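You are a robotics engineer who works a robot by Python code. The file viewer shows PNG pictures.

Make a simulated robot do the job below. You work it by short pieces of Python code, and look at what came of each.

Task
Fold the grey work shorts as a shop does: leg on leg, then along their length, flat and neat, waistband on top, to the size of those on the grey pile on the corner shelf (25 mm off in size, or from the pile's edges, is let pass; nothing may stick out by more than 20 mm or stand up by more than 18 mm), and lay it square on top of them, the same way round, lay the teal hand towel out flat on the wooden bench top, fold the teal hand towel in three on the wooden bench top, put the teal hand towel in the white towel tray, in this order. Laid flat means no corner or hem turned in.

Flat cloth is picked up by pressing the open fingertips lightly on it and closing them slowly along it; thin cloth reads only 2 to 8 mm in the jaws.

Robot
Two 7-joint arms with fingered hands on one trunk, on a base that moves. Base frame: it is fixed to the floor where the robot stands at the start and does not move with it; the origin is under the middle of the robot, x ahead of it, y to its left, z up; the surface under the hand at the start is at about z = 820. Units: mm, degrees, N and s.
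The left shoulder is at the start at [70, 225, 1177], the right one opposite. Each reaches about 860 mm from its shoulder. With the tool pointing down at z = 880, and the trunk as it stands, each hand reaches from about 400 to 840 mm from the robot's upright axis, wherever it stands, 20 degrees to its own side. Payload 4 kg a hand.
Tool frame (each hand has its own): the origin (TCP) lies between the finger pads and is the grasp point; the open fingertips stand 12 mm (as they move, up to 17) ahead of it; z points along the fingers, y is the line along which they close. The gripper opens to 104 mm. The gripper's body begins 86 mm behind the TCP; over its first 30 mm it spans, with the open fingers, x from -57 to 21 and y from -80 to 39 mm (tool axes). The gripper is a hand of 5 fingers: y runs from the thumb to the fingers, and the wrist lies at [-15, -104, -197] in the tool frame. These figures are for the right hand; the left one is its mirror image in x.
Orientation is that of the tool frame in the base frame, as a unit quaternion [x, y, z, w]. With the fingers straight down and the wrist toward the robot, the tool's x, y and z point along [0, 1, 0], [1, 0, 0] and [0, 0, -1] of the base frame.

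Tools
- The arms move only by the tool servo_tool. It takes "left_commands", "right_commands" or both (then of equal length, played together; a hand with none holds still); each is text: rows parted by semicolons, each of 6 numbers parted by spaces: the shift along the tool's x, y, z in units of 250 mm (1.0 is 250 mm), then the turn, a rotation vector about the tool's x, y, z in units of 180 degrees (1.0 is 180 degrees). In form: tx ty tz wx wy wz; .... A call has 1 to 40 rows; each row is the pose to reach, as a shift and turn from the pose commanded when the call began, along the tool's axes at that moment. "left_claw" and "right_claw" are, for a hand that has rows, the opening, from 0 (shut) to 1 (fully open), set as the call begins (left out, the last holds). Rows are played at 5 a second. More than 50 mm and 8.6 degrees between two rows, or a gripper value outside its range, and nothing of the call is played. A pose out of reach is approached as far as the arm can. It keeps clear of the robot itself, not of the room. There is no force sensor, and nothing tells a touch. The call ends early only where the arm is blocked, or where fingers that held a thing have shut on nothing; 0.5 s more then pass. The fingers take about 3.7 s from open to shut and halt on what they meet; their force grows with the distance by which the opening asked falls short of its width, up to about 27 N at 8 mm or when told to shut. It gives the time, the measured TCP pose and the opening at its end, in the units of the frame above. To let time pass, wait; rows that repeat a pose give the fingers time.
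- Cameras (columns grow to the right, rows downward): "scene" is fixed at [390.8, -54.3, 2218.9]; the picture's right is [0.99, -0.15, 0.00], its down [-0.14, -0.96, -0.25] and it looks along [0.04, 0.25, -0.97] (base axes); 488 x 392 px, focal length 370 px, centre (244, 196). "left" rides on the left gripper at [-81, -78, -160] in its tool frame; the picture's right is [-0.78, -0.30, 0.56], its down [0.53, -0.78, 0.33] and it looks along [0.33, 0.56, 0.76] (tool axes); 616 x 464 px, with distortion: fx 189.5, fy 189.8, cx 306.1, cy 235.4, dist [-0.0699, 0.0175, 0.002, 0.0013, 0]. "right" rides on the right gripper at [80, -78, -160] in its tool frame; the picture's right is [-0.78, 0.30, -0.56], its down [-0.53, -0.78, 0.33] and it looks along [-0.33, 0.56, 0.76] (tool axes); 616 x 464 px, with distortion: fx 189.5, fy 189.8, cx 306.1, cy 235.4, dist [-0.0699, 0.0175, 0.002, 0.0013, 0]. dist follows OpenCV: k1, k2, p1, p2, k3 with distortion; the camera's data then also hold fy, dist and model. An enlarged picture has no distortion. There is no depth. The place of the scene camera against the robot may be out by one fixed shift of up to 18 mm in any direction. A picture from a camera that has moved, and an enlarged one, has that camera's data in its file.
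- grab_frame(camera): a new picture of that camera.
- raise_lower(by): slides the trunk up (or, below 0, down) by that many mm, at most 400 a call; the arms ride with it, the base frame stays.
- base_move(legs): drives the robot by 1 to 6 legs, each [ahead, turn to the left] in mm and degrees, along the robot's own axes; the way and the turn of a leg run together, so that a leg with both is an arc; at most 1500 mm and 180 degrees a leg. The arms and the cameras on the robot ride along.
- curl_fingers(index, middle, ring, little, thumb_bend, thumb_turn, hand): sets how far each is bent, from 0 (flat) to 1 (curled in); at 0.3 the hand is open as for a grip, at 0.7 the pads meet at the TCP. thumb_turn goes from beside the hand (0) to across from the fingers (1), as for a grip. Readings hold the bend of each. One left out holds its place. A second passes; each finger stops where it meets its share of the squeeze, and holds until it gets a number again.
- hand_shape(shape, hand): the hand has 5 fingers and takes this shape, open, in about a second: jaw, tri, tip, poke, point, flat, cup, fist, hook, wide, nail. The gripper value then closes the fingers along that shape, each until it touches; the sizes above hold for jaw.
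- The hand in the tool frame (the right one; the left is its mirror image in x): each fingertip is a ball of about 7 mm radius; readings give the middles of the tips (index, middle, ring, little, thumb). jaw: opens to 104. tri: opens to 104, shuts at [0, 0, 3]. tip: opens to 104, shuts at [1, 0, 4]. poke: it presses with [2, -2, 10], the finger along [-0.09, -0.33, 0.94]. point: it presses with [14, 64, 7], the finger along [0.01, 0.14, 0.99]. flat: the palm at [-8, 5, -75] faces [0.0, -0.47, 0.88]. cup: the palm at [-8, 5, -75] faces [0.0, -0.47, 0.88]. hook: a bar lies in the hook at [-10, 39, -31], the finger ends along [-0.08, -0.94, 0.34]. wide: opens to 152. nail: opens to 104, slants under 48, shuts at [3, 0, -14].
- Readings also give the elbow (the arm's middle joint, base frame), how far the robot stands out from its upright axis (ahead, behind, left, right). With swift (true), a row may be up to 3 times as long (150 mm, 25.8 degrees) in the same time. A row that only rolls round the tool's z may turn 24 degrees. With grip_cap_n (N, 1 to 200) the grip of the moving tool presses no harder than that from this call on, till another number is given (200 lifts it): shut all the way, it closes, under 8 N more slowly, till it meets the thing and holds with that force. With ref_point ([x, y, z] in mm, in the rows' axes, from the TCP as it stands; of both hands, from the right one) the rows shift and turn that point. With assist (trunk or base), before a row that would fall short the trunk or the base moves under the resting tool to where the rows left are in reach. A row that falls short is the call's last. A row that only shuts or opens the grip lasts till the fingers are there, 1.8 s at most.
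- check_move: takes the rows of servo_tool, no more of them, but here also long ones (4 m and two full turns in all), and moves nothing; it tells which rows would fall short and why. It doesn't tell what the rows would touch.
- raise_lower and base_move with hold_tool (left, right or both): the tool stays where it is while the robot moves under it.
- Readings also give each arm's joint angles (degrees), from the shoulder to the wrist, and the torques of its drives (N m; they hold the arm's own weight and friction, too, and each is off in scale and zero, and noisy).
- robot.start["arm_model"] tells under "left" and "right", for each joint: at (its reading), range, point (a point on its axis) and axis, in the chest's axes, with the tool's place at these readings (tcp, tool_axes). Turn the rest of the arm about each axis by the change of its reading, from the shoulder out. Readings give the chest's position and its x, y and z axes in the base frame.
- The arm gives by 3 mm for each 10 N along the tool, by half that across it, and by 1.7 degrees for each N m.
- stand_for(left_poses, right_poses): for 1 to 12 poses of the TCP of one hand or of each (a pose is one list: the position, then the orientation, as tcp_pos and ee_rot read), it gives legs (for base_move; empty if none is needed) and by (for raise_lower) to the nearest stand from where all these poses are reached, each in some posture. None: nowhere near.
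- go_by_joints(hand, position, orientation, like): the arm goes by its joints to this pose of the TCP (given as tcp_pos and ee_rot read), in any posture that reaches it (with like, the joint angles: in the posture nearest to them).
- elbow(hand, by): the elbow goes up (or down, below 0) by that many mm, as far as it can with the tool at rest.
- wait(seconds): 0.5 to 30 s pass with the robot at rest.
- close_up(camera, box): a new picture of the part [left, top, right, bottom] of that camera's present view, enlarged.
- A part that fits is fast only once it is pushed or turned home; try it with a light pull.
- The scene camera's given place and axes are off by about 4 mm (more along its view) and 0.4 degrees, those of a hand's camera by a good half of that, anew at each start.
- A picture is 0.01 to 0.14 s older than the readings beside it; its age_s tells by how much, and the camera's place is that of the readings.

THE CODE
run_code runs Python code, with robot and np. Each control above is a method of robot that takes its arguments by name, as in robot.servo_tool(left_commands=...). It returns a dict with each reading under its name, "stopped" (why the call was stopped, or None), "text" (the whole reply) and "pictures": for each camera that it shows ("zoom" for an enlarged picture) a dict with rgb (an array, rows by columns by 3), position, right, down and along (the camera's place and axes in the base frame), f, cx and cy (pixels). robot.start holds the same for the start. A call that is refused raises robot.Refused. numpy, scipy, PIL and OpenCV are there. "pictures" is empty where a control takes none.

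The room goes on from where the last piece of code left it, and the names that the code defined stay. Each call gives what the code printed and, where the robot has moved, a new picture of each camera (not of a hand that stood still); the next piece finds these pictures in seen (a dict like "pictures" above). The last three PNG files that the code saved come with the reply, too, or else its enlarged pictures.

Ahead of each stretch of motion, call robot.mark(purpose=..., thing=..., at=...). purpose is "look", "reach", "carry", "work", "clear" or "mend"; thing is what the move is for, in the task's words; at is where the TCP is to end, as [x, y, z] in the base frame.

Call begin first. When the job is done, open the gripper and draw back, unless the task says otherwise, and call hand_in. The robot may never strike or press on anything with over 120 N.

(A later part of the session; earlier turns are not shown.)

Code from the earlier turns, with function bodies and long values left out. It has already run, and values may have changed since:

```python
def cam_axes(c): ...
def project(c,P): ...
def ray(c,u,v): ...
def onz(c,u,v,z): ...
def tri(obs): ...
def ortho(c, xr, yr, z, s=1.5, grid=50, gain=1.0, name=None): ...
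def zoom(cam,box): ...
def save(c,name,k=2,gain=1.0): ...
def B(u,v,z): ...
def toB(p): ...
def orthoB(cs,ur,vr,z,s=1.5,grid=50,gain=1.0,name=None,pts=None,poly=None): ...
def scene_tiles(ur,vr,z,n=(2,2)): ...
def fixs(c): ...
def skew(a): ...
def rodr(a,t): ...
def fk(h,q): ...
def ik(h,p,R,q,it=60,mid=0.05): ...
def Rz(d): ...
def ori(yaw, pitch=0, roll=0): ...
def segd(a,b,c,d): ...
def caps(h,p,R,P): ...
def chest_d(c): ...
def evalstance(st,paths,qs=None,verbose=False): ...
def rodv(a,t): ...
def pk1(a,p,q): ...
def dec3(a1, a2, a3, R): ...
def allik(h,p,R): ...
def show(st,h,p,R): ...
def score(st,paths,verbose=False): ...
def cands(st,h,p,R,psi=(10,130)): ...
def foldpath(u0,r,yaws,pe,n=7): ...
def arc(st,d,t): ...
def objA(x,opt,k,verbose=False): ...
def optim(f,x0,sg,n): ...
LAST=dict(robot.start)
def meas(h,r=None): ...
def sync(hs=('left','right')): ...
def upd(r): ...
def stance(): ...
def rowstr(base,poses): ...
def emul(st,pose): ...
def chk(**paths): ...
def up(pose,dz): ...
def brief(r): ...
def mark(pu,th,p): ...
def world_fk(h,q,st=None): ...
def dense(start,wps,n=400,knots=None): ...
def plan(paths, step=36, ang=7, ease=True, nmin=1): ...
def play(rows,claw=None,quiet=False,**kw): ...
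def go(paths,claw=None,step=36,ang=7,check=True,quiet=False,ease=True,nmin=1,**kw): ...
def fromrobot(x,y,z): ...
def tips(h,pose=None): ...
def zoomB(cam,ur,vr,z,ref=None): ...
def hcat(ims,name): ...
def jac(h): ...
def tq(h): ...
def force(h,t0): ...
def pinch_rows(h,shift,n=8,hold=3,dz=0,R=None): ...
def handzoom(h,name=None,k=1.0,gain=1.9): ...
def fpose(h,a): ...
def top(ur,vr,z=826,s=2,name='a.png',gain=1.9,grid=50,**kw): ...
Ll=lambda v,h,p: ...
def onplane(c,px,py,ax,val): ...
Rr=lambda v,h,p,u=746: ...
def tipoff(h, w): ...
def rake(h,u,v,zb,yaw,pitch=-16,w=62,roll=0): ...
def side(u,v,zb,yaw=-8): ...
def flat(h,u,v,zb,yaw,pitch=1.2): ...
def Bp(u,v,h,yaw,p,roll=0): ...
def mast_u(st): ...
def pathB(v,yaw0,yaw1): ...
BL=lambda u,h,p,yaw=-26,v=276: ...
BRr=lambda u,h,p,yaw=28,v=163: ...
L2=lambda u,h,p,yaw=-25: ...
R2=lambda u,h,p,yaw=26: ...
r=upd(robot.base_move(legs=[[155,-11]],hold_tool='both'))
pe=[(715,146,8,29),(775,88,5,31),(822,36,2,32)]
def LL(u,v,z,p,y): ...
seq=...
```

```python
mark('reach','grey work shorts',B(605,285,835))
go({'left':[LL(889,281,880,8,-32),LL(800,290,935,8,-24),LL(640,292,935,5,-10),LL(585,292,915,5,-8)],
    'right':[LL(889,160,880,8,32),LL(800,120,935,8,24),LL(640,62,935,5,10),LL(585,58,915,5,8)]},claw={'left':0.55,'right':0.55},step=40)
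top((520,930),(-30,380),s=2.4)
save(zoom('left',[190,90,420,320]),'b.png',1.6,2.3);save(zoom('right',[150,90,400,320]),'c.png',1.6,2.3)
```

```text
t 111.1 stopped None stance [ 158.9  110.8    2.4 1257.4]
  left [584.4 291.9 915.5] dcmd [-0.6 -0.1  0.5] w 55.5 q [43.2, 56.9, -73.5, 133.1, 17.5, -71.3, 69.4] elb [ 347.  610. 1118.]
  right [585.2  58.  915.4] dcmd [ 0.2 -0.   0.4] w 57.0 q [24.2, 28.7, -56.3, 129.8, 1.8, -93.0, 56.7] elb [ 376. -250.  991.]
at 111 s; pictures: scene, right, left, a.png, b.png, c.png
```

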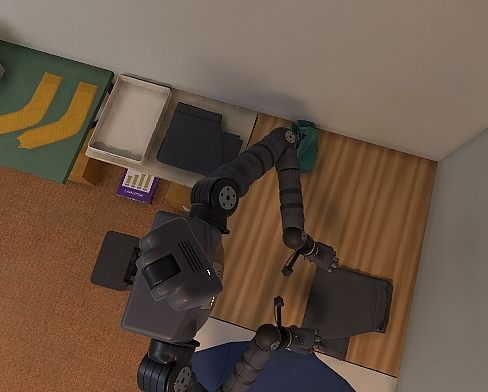

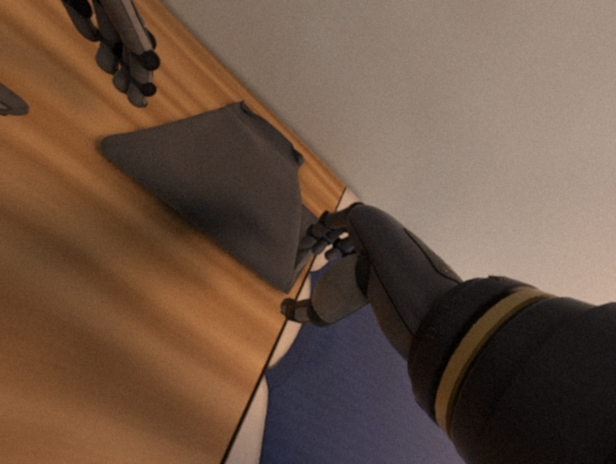

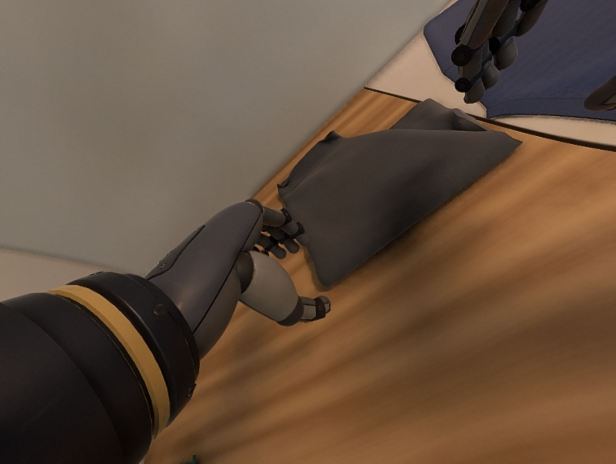

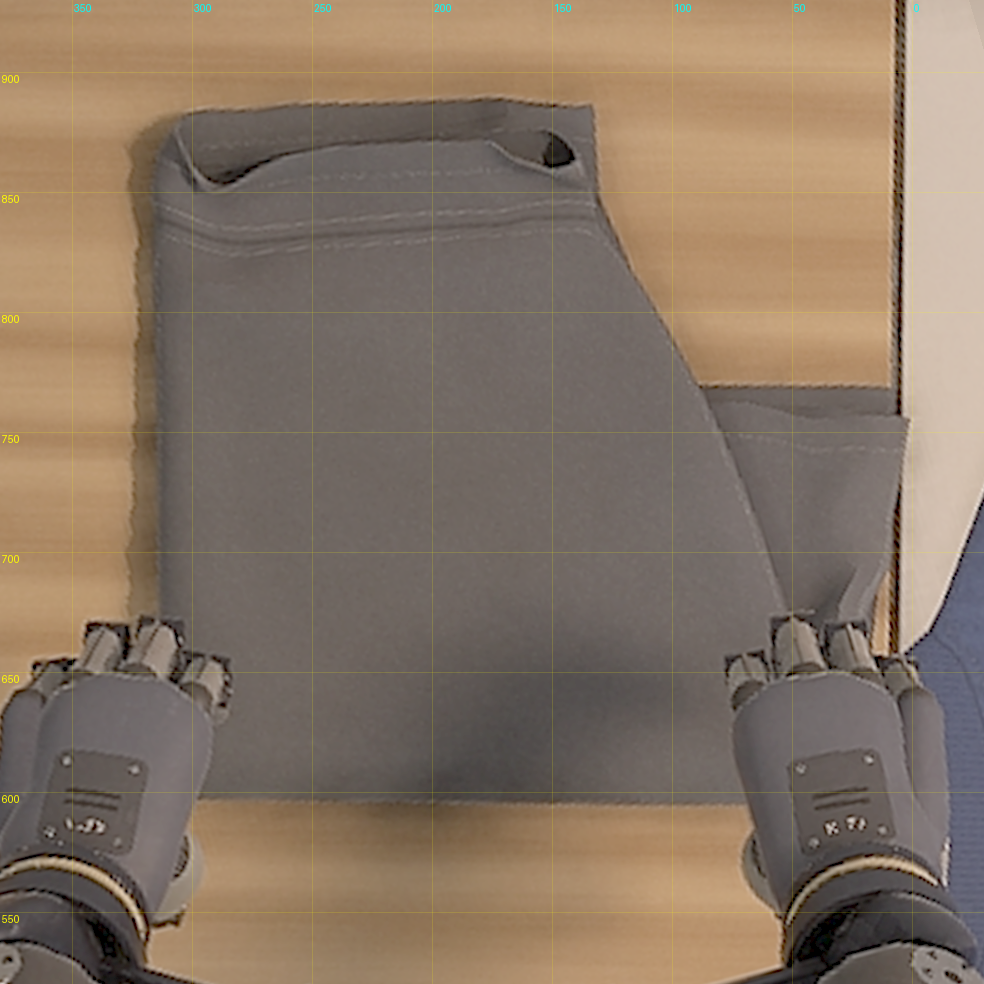

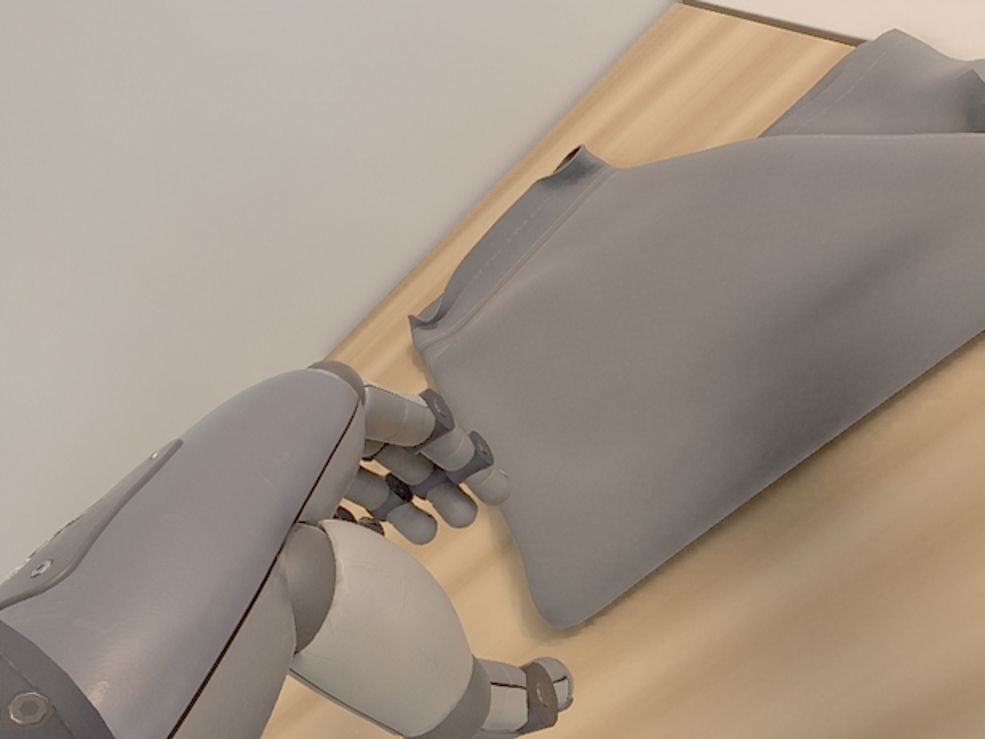

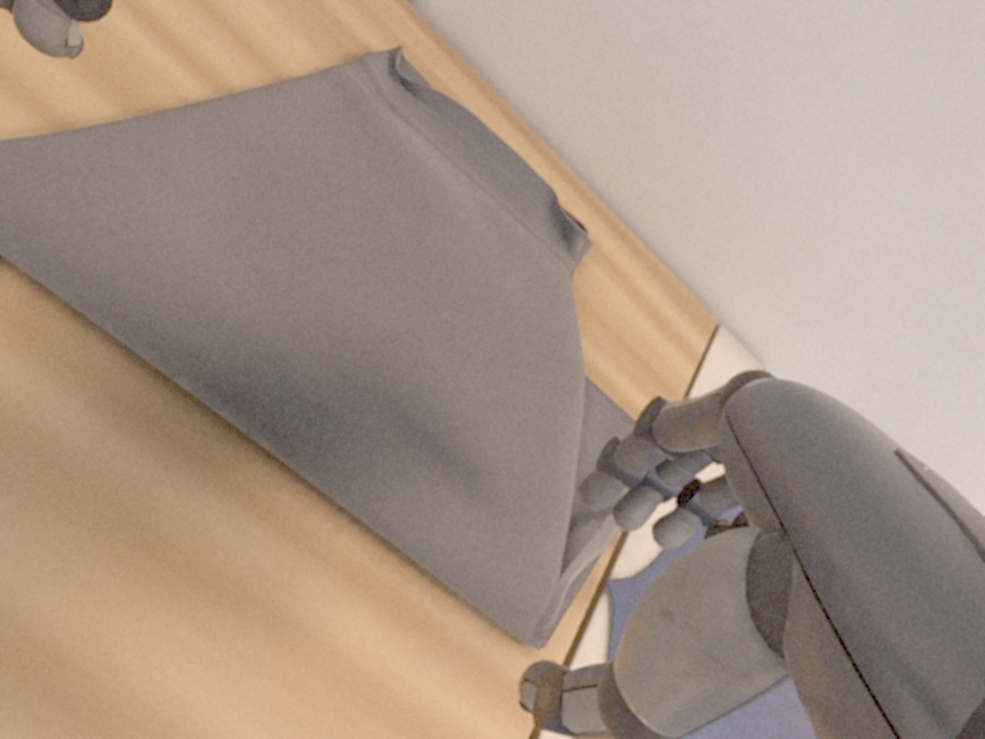

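```python
pe=[(866,3,-5,33),(800,70,-2,32),(700,165,2,31),(590,255,5,30),(690,160,4,30),(800,14,2,32)]
PP={'left':[L2(u,h,p,-y) for u,h,p,y in pe],'right':[R2(u,h,p,y) for u,h,p,y in pe]}
score(stance(),PP,True)
chk(left=[LL(700,290,930,0,-22),LL(860,283,880,-5,-33)]+PP['left'],right=[LL(700,100,930,0,22),LL(860,157,880,-5,33)]+PP['right'])
top((810,910),(110,340),s=5,grid=20,gain=2.2)
```

```text
0 left 10 12 [ 53.   2. -13.  35.  29. -60. -35.]
0 right none
1 left 58 84 [ 69.  35. -83.  76.  69. -46.   9.]
1 right 37 84 [ 72.  14. -90.  69.  56. -50.  35.]
  arms 5
2 left 34 48 [ 39.  36. -34. 110.  48. -79.  11.]
2 right 41 72 [ 68.  23. -77. 103.  42. -72.  50.]
  arms 14
3 left 7 30 [  31.   28.  -13.  137.   48. -107.   15.]
3 right 17 66 [ 69.  21. -68. 127.  42. -96.  63.]
  arms 19
4 left 30 36 [ 30.  29. -23. 114.  41. -84.   5.]
4 right 37 66 [ 62.  23. -72. 107.  36. -76.  50.]
  arms 16
5 left 57 84 [ 62.  34. -83.  72.  65. -36.   8.]
5 right 36 84 [ 67.  13. -92.  65.  47. -41.  40.]
  arms 18
every row is in reach
at 111 s; pictures: scene, a.png
```

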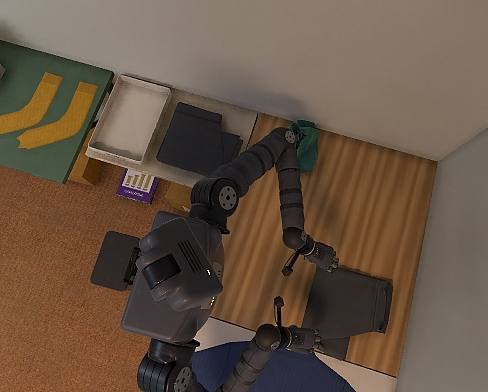

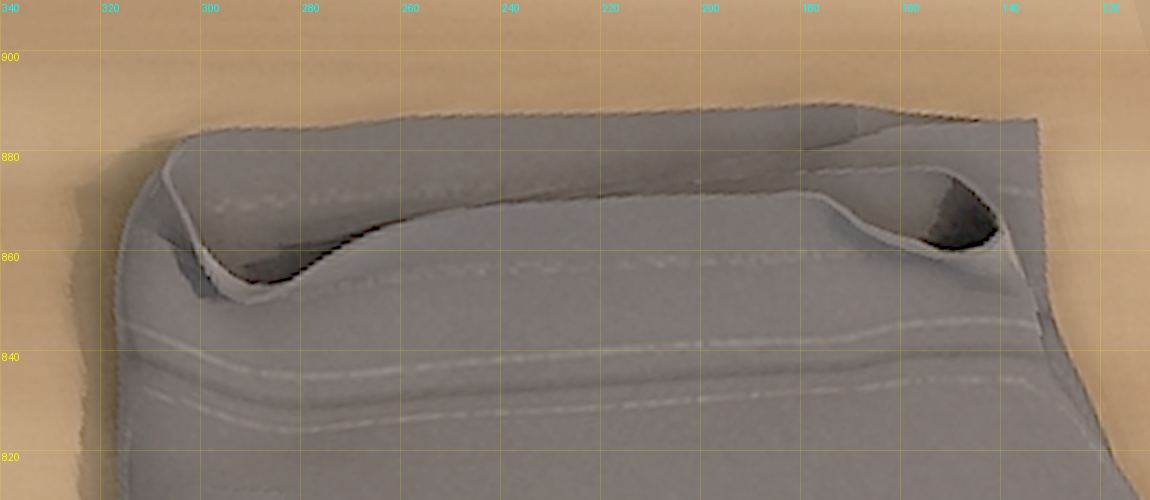

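```python
mark('mend','grey work shorts',B(864,163,834))
go({'left':[LL(700,290,925,1,-22),LL(850,285,880,-3,-34),LL(863,285,850,-3,-34),LL(863,285,833.5,-3,-34)],
    'right':[LL(700,100,925,1,22),LL(850,160,880,-2,34),LL(865,163,850,-2,34),LL(865,163,833.5,-2,34)]},claw={'left':0.48,'right':0.48},step=36)
print(np.round(tips('left'),1),np.round(tips('right'),1))
play({'left':pinch_rows('left',-22,n=8,hold=3,dz=1.5),'right':pinch_rows('right',-22,n=8,hold=3,dz=1.5)},claw={'left':0,'right':0},grip_cap_n=14)
hcat([handzoom('left'),handzoom('right')],'a.png');print(LAST['left_fingertips'],LAST['right_fingertips'])
save(zoom('left',[310,110,430,230]),'b.png',1.5,2.4);save(zoom('right',[185,110,305,230]),'c.png',1.5,2.4)
```

```text
t 113.8 stopped None stance [ 158.1  110.7    2.4 1256.5]
  left [863.5 284.4 834.9] dcmd [ 0.5 -0.6  1.4] w 49.8 q [63.5, 17.2, -72.6, 39.7, 79.0, -43.7, -21.3] elb [ 506.  430. 1118.]
  right [864.6 163.1 835. ] dcmd [-0.4  0.1  1.5] w 49.8 q [61.9, -5.8, -60.0, 26.5, 51.5, -43.3, -4.0] elb [ 528.  -48. 1112.]
[[886.2 261.1 828.5]
 [895.8 275.4 829.7]
 [906.2 287.9 832.9]
 [915.4 299.4 844.7]
 [836.3 303.  833.6]] [[887.9 185.7 829.2]
 [897.  171.7 829.6]
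 [907.4 158.4 833.4]
 [917.6 146.7 846.4]
 [837.5 145.1 832.7]]
t 116.4 stopped None stance [ 157.8  110.8    2.4 1256.5]
  left [844.9 294.5 837.8] dcmd [ 0.2 -2.8  2.8] w 0.0 q [62.1, 23.1, -73.6, 49.7, 76.2, -43.8, -15.5] elb [ 492.  462. 1116.]
  right [846.1 152.6 837.4] dcmd [-0.7  1.9  2.4] w 0.0 q [61.3, 2.7, -70.8, 42.0, 53.8, -44.9, 7.6] elb [ 530.  -96. 1103.]
[[-6.1, 4.1, 4.0], [9.7, 2.8, 4.4], [27.5, -0.7, 0.6], [43.6, 2.5, -11.3], [-0.5, -11.2, 4.0]] [[5.6, 4.6, 5.0], [-11.0, 5.2, 4.7], [-27.6, -0.5, -0.2], [-43.0, 2.0, -11.9], [0.5, -12.3, 4.1]]
at 117 s; pictures: scene, right, left, a.png, b.png, c.png
```

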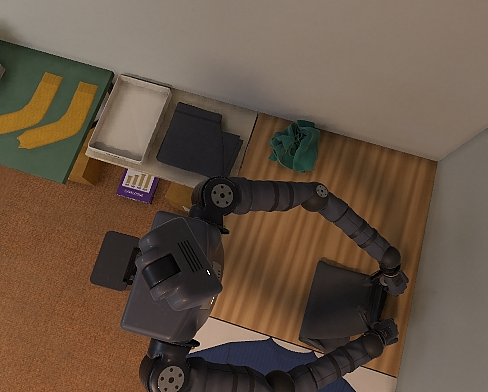

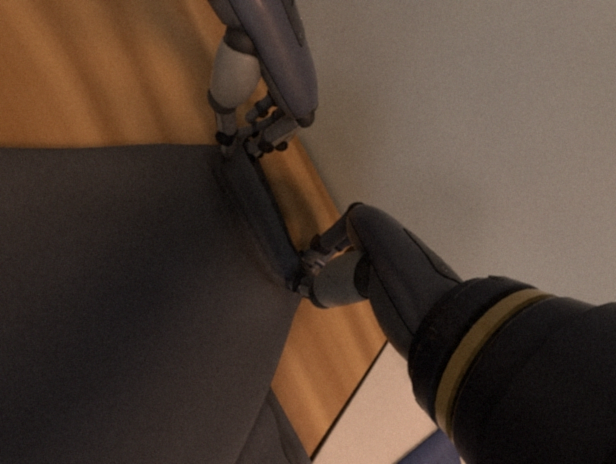

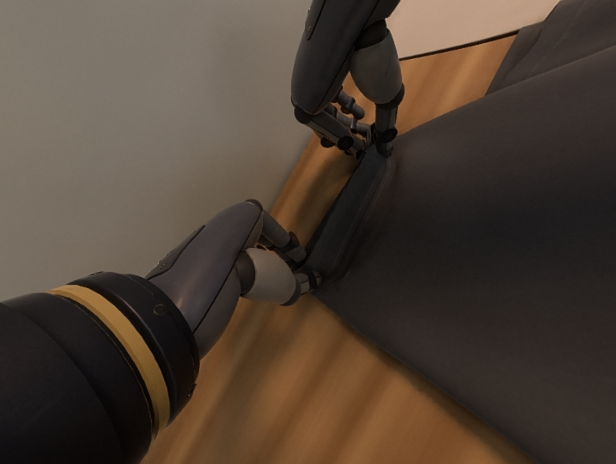

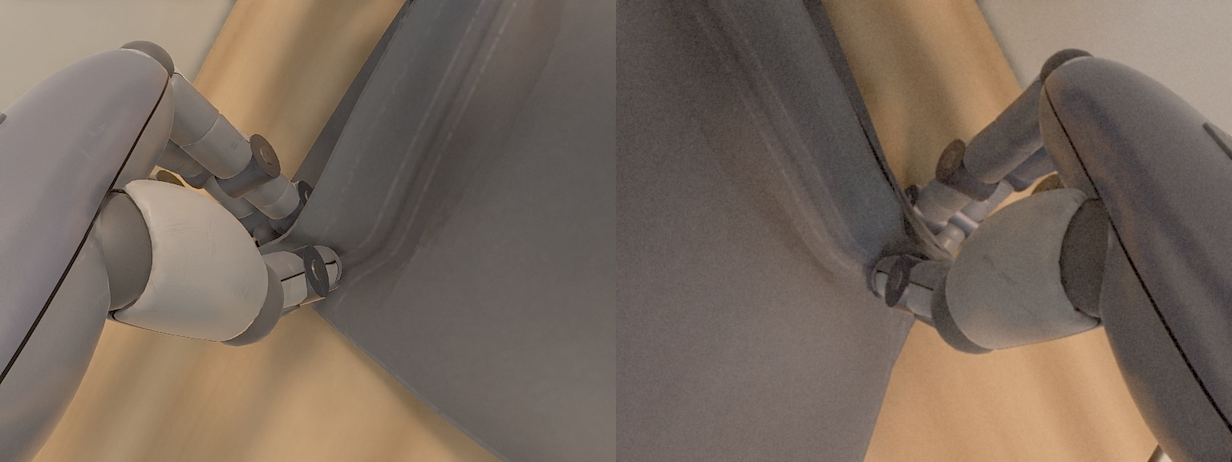

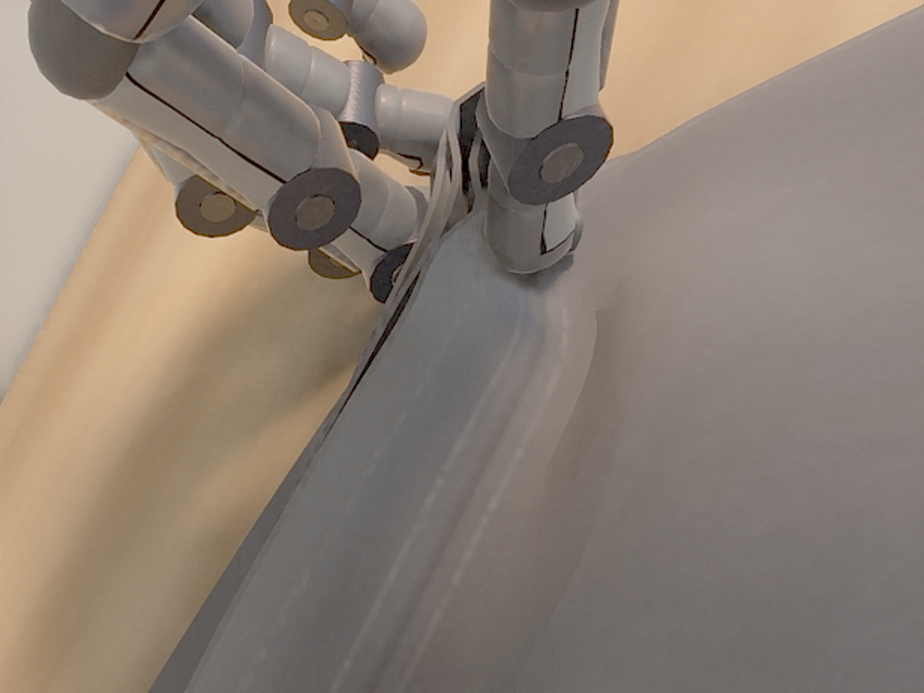

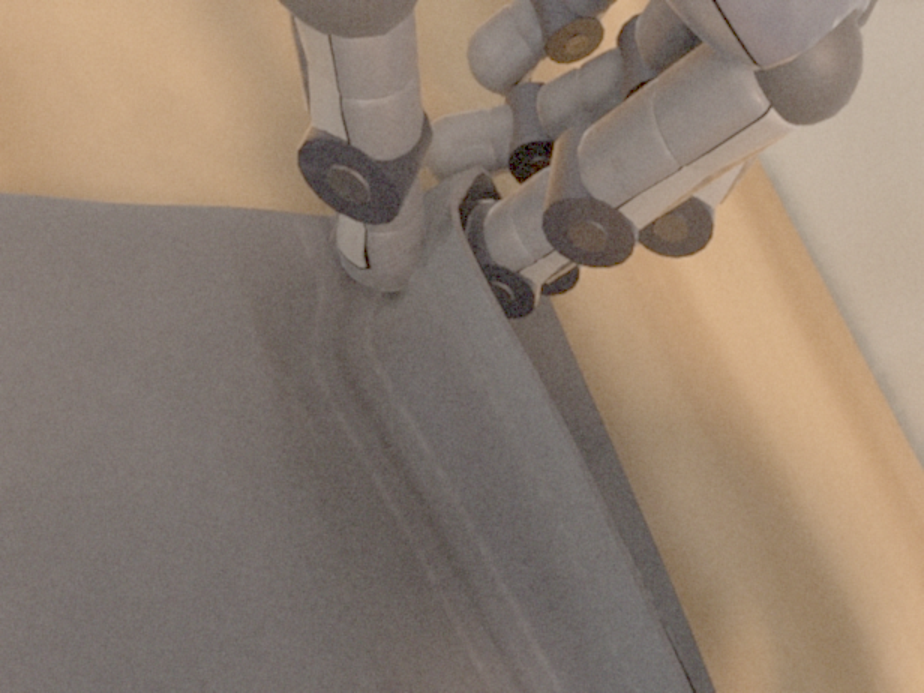

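```python
L3=lambda u,h,p,yaw:Bp(u,296,h,-yaw,p)
R3=lambda u,h,p,yaw:Bp(u,151,h,yaw,p)
pe=[(840,22,-2,33),(760,102,1,29)]
go({'left':[L3(*x) for x in pe],'right':[R3(*x) for x in pe]},step=18)
hcat([handzoom('left'),handzoom('right')],'a.png');print(LAST['left_fingertips'],LAST['right_fingertips'])
top((520,930),(-30,380),s=2.2,name='b.png')
```

```text
t 121.4 stopped None stance [ 158.9  110.8    2.4 1257.1]
  left [759.1 294.2 930.5] dcmd [-0.9 -1.8 -0.5] w 0.0 q [63.0, 43.7, -74.3, 92.5, 58.6, -50.9, 19.5] elb [ 437.  561. 1148.]
  right [759.  151.7 930.3] dcmd [-1.   0.7 -0.7] w 0.0 q [60.5, 18.4, -71.8, 86.5, 38.0, -64.9, 39.9] elb [ 522. -186. 1106.]
[[-3.9, 3.7, 5.0], [9.9, 2.1, 3.8], [27.5, -0.7, 0.6], [43.6, 2.5, -11.3], [0.4, -10.2, 2.9]] [[3.2, 4.2, 3.9], [-11.3, 4.8, 4.8], [-27.6, -0.5, -0.2], [-43.0, 2.0, -11.9], [-1.5, -11.2, 2.5]]
at 121 s; pictures: scene, right, left, a.png, b.png
```

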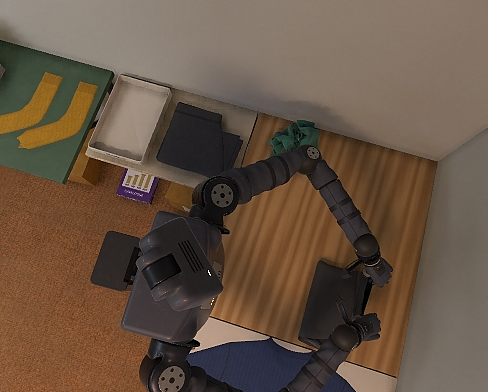

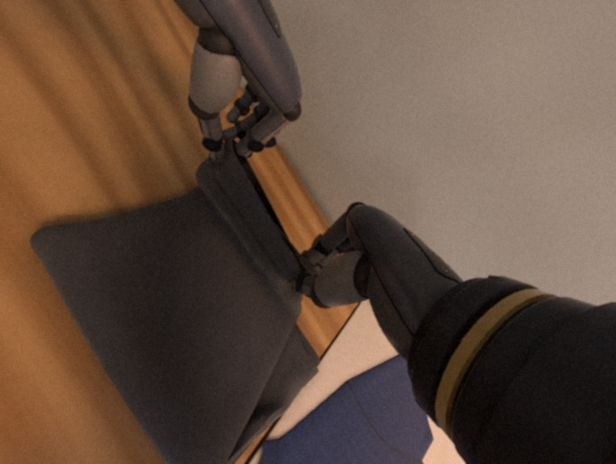

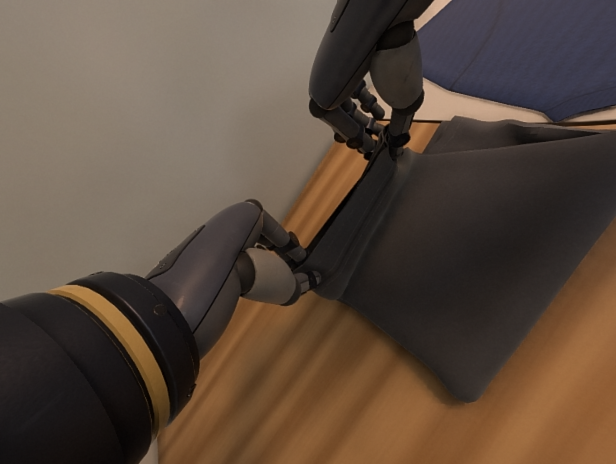

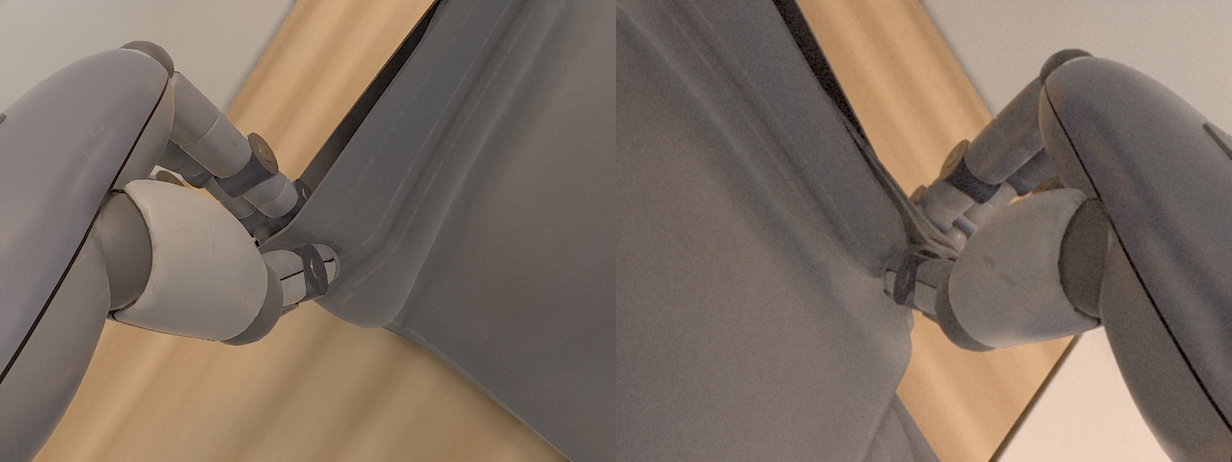

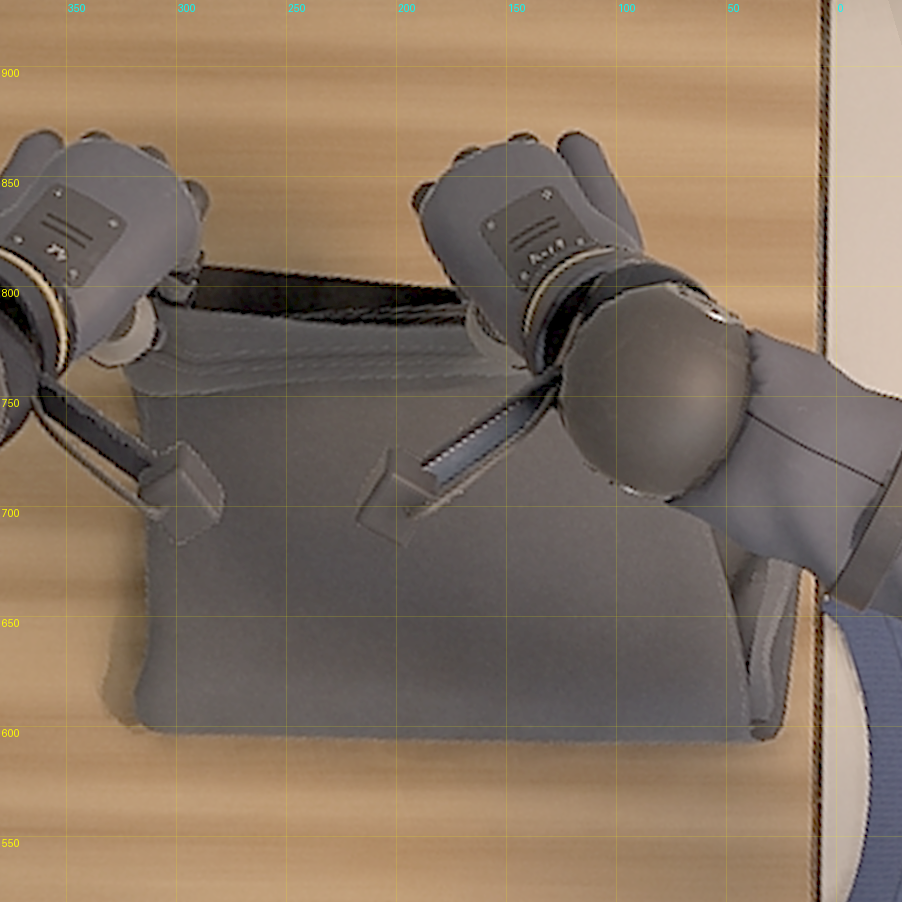

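```python
pe=[(670,188,3,28),(600,252,6,28),(580,250,7,28),(600,240,7,28),(670,175,5,28),(745,90,3,30),(790,38,1,32)]
go({'left':[L3(*x) for x in pe],'right':[R3(*x) for x in pe]},step=20)
top((520,930),(-30,380),s=2.2,name='b.png')
```

```text
t 127.6 stopped None stance [ 158.8  110.9    2.4 1257.7]
  left [789.1 293.9 866.9] dcmd [-0.9 -2.1 -0.1] w 0.0 q [60.7, 37.3, -77.7, 77.4, 63.9, -41.3, 7.9] elb [ 452.  533. 1127.]
  right [789.3 151.8 866.6] dcmd [-0.7  0.8 -0.4] w 0.0 q [58.6, 14.7, -74.8, 71.6, 40.5, -52.4, 31.4] elb [ 519. -164. 1093.]
at 128 s; pictures: scene, right, left, b.png
```

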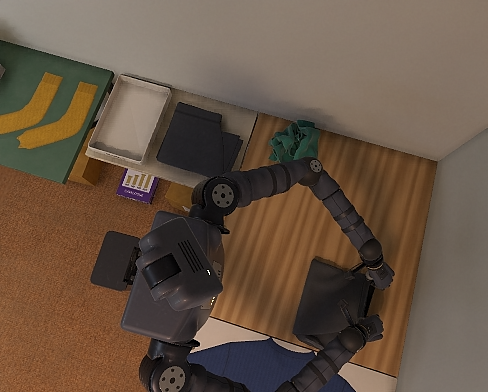

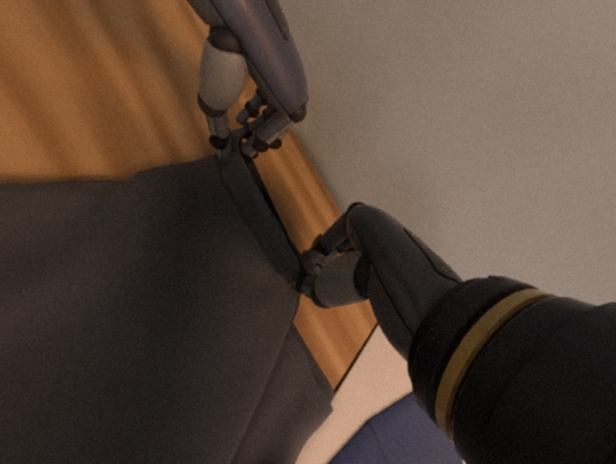

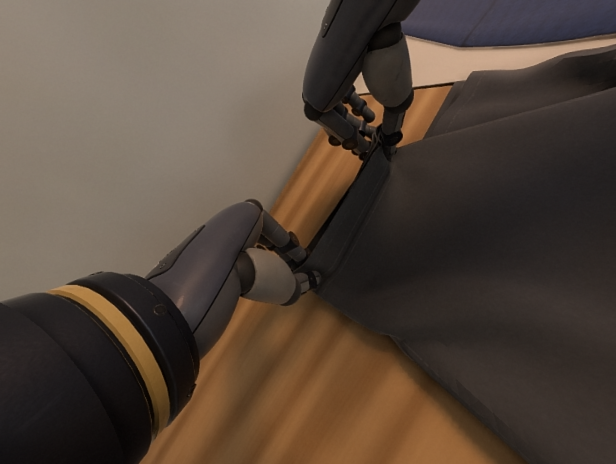

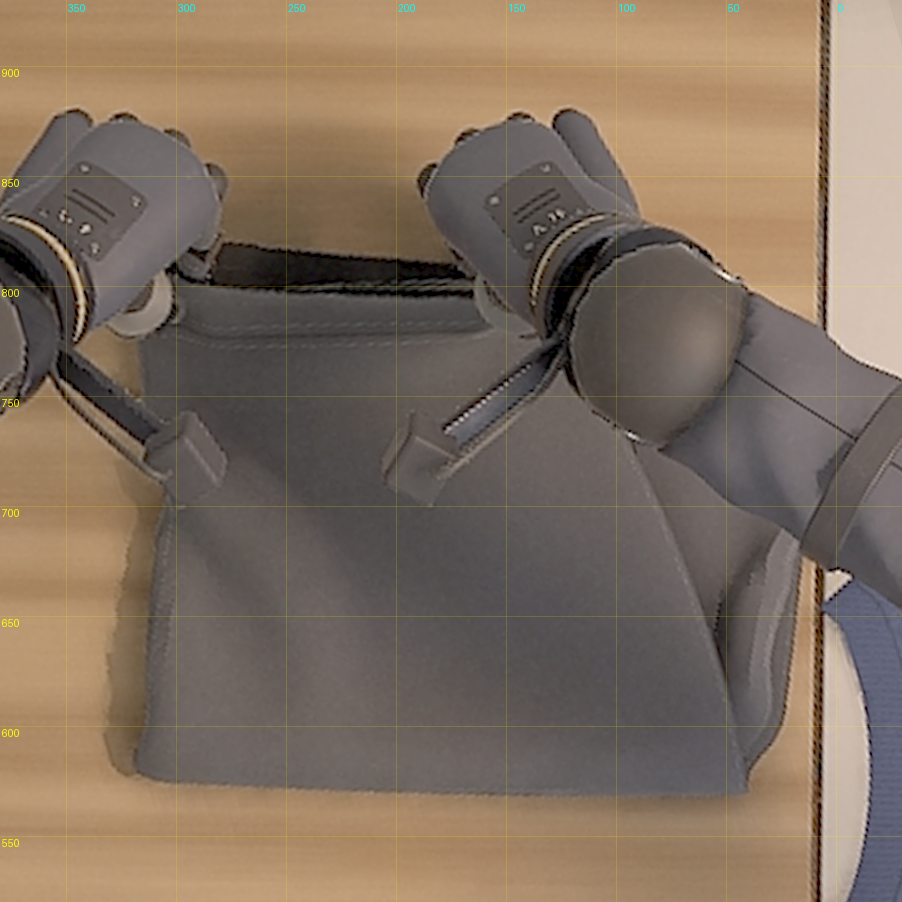

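```python
go({'left':[L3(806,26,1,33),L3(815,15,2,33)],'right':[R3(809,26,1,33),R3(819,15,2,33)]},step=9)
top((520,930),(-30,380),s=2.2,name='b.png')
```

```text
t 129.2 stopped None stance [ 158.2  111.     2.4 1257.8]
  left [814.3 294.5 844.3] dcmd [-0.7 -1.5  0.3] w 0.0 q [59.7, 32.5, -77.0, 66.8, 69.8, -37.4, -2.5] elb [ 464.  510. 1116.]
  right [817.3 152.3 845. ] dcmd [-1.7  1.3  1. ] w 0.0 q [58.7, 10.7, -74.4, 60.1, 44.2, -45.7, 23.8] elb [ 522. -142. 1092.]
at 129 s; pictures: scene, right, left, b.png
```

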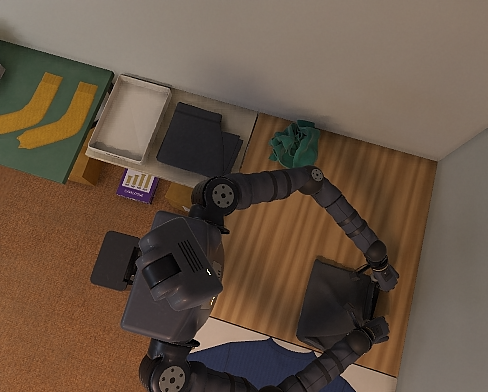

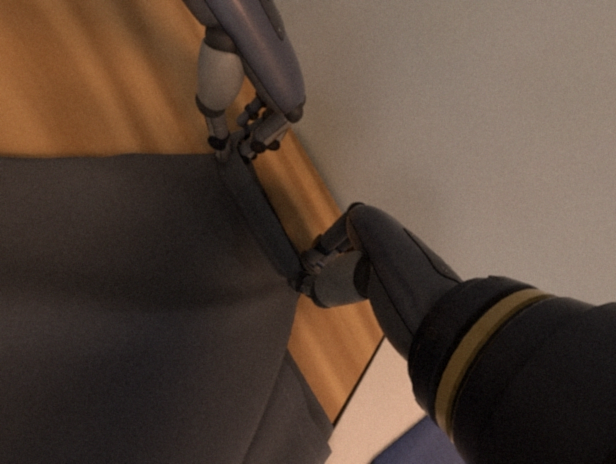

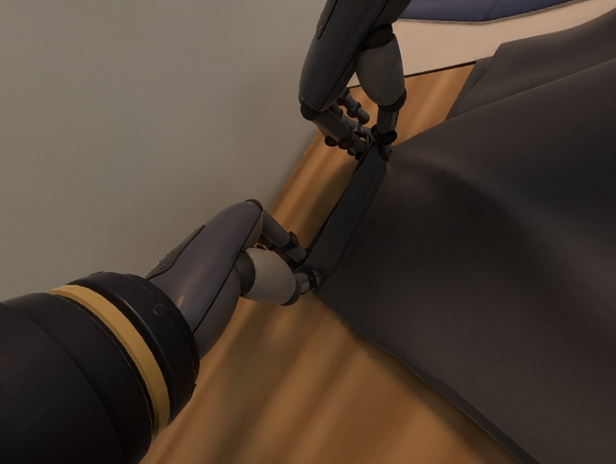

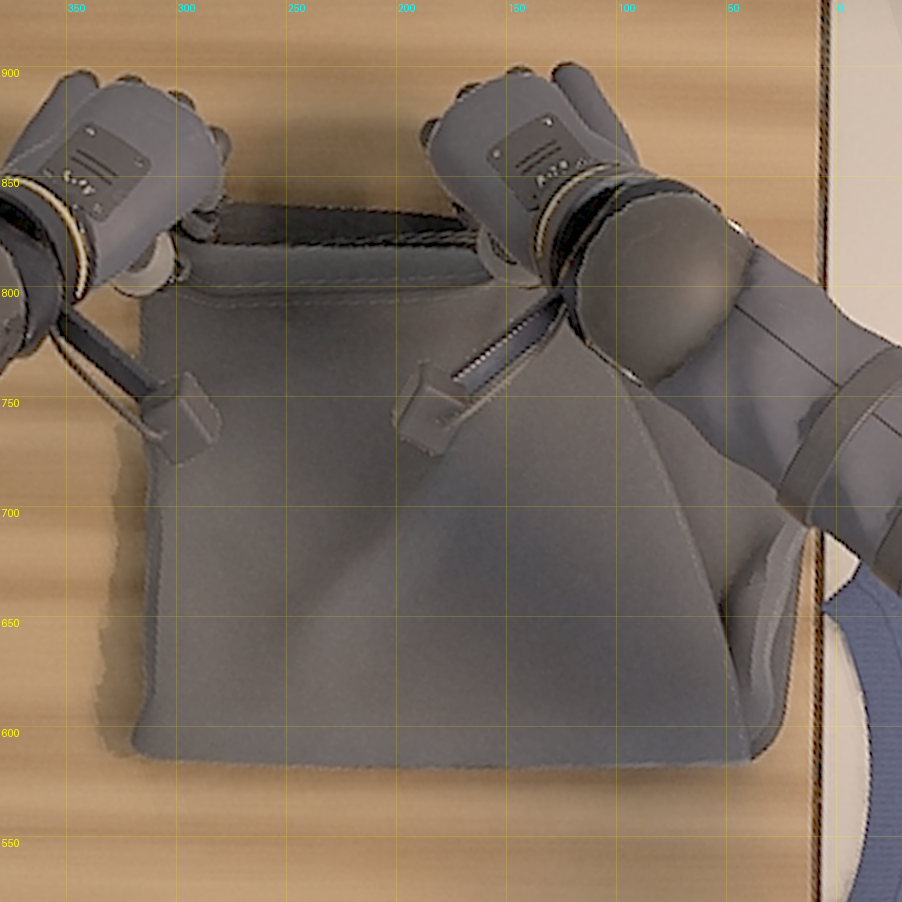

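```python
seq=[(813,0,843,3),(814,1,842.5,5),(817,3,842.5,6),(820,5,842,7),(823,7,841.5,8),(830,8,841,8),(838,9,841,8),(846,10,841,8),(854,11,841,8),(862,12,841,8),(870,13,841,8),(878,14,843,8),(882,14,854,8)]
play({'left':[LL(u,296-d,z,p,-33) for u,d,z,p in seq],'right':[LL(u+2,151+d*0.6,z,p,33) for u,d,z,p in seq]},claw={'left':0.3,'right':0.3})
mark('reach','grey work shorts',B(595,285,835))
go({'left':[LL(880,283,880,8,-32),LL(790,290,925,8,-24),LL(630,292,930,6,-10),LL(575,290,905,6,-6)],
    'right':[LL(882,158,880,8,32),LL(790,120,925,8,24),LL(630,66,930,6,10),LL(575,62,905,6,6)]},claw={'left':0.52,'right':0.52},step=40)
top((520,930),(-30,380),s=2.4)
save(zoom('left',[190,90,420,320]),'b.png',1.6,2.3);save(zoom('right',[80,70,380,330]),'c.png',1.6,2.3)
```

```text
t 132.3 stopped None stance [ 158.4  110.9    2.4 1257.7]
  left [881.6 282.2 854.6] dcmd [-0.4  0.2  0.6] w 30.8 q [61.3, 21.8, -71.2, 46.4, 81.7, -33.6, -22.4] elb [ 493.  455. 1113.]
  right [884.1 159.6 854.4] dcmd [0.1 0.2 0.4] w 30.0 q [62.0, 2.4, -71.6, 38.7, 53.9, -33.3, 7.6] elb [ 532.  -93. 1108.]
t 135.1 stopped None stance [ 158.9  111.     2.4 1257.3]
  left [574.5 289.7 905.1] dcmd [-0.5 -0.3  0.1] w 52.4 q [42.5, 56.4, -76.9, 134.1, 11.8, -73.0, 73.9] elb [ 345.  608. 1114.]
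  right [575.2  62.2 905.4] dcmd [0.2 0.2 0.4] w 52.1 q [42.0, 34.4, -78.9, 129.8, 5.7, -93.3, 78.6] elb [ 437. -273. 1049.]
at 135 s; pictures: scene, right, left, a.png, b.png, c.png
```

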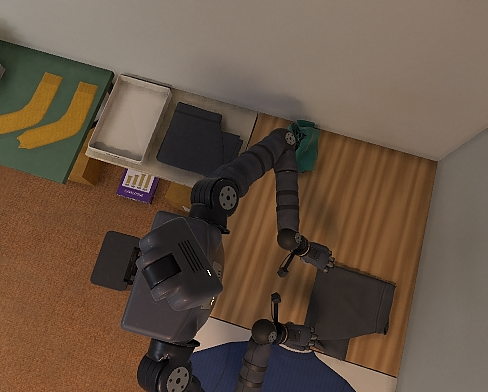

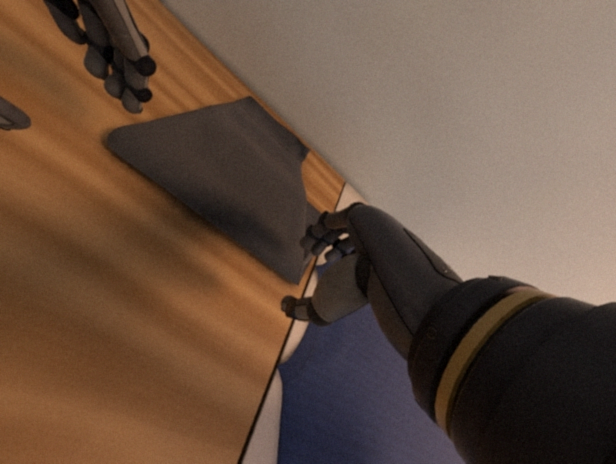

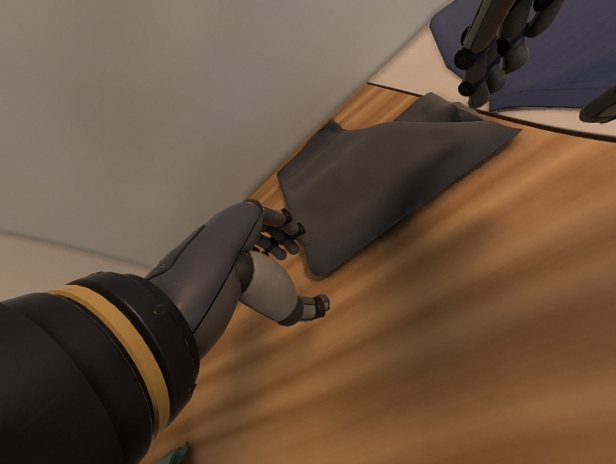

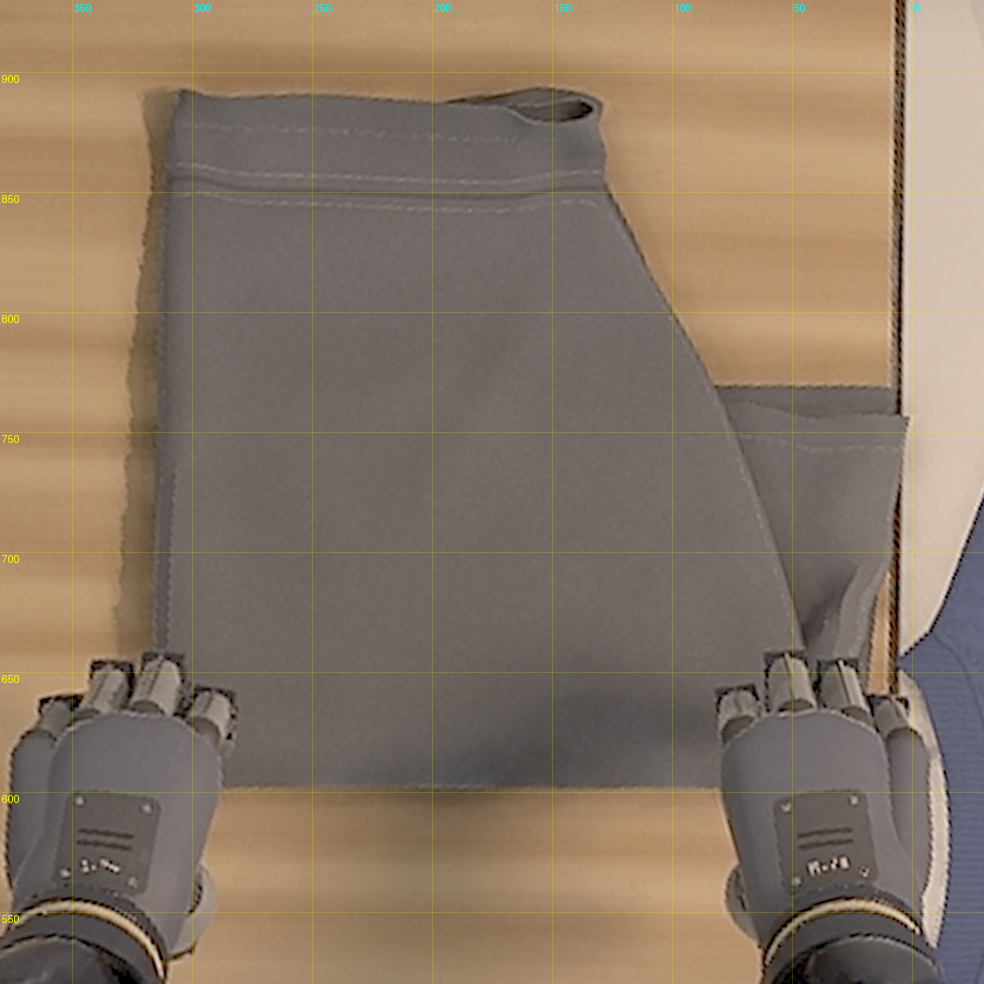

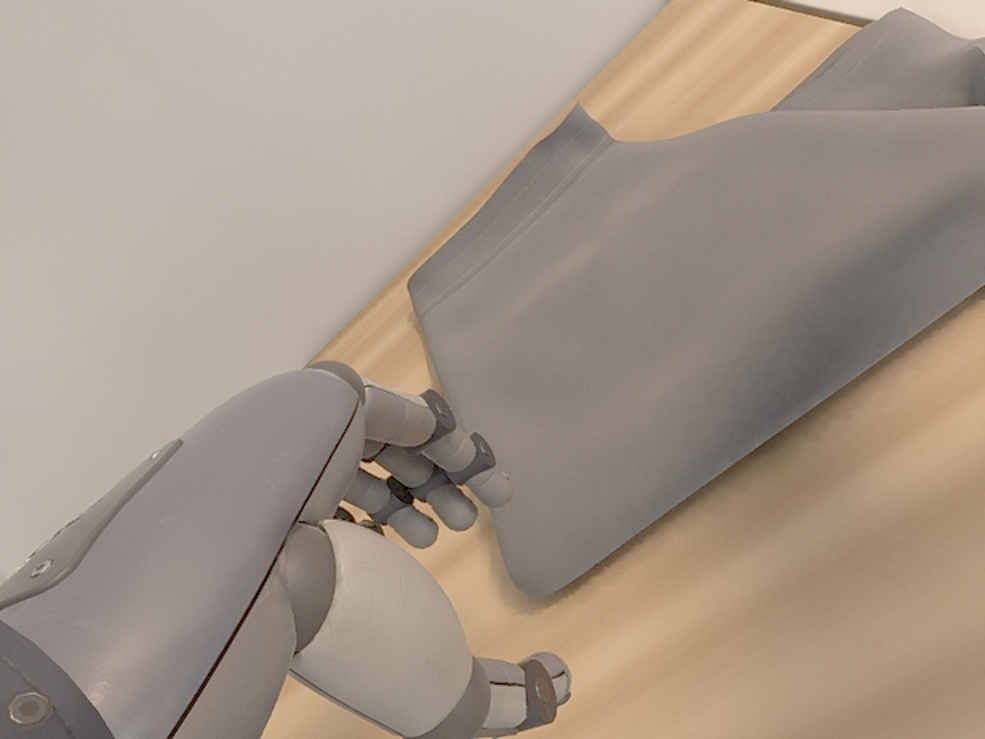

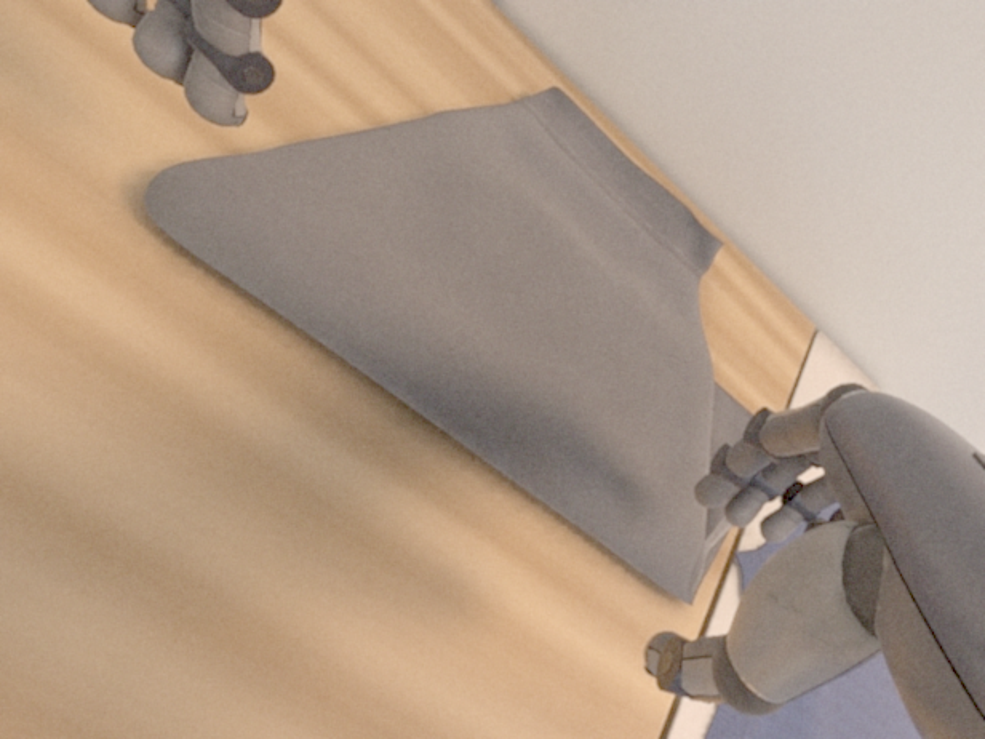

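```python
def byfinger(h,u,v,zb,w,pitch,yaw):
    R=ori(yaw,pitch);return (B(u,v,zb+7)-R@tipoff(h,w),R)
mark('mend','grey work shorts',B(604,288,836))
go({'left':[byfinger('left',665,290,885,98,4,-4),byfinger('left',680,290,850,98,3.5,-4),byfinger('left',680,290,829,98,3.2,-4)],
    'right':[byfinger('right',665,76,885,98,4,4),byfinger('right',680,76,850,98,3.5,4),byfinger('right',680,76,829,98,3.2,4)]},claw={'left':0.95,'right':0.95},step=14)
print(np.round(tips('left'),1),np.round(tips('right'),1))
n=7
rows={h:[byfinger(h,680-38*min(1,(k+1)/n),v,829,98-38*min(1,(k+1)/n),3.2+1.3*min(1,(k+1)/n),y) for k in range(n+1)] for h,v,y in(('left',290,-4),('right',76,4))}
play(rows,claw={'left':0.58,'right':0.58},grip_cap_n=200)
print(np.round(tips('left'),1),np.round(tips('right'),1))
top((520,930),(-30,380),s=2.4)
save(zoom('left',[190,90,520,340]),'b.png',1.6,2.3);save(zoom('right',[80,70,380,330]),'c.png',1.6,2.3)
```

```text
t 137.4 stopped None stance [ 158.   110.9    2.4 1257.7]
  left [623.3 290.8 836.9] dcmd [-0.5 -0.7  0.1] w 96.1 q [41.4, 49.4, -78.0, 116.6, 12.0, -64.0, 72.8] elb [ 364.  582. 1088.]
  right [623.8  75.2 837.6] dcmd [-0.   0.4  0.8] w 96.1 q [40.8, 29.9, -78.9, 112.0, 6.0, -81.7, 78.2] elb [ 440. -250. 1036.]
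[[677.8 280.5 836.3]
 [681.4 297.7 837.5]
 [681.9 313.9 840.3]
 [681.1 330.4 857.7]
 [566.7 294.9 831.1]] [[679.2  85.4 836.5]
 [681.5  68.2 837.2]
 [682.4  51.4 841.3]
 [678.2  36.7 857.5]
 [566.3  70.9 832.6]]
t 139.2 stopped None stance [ 158.3  110.9    2.4 1257.6]
  left [604.1 290.1 837.7] dcmd [-0.6 -0.   0.7] w 59.3 q [38.9, 50.7, -78.2, 120.3, 7.5, -65.9, 75.0] elb [ 353.  587. 1086.]
  right [604.8  76.  837.9] dcmd [ 0.1 -0.1  0.9] w 61.6 q [38.8, 30.4, -79.9, 115.2, 2.6, -83.7, 79.8] elb [ 431. -252. 1030.]
[[640.3 280.9 837.1]
 [642.2 298.5 836.3]
 [642.8 314.  840.8]
 [645.8 330.1 853. ]
 [566.3 293.3 831.1]] [[642.8  85.6 837.8]
 [643.5  68.3 837.1]
 [643.2  51.1 842.1]
 [646.5  36.2 853.1]
 [567.3  73.5 832.9]]
at 139 s; pictures: scene, right, left, a.png, b.png, c.png
```

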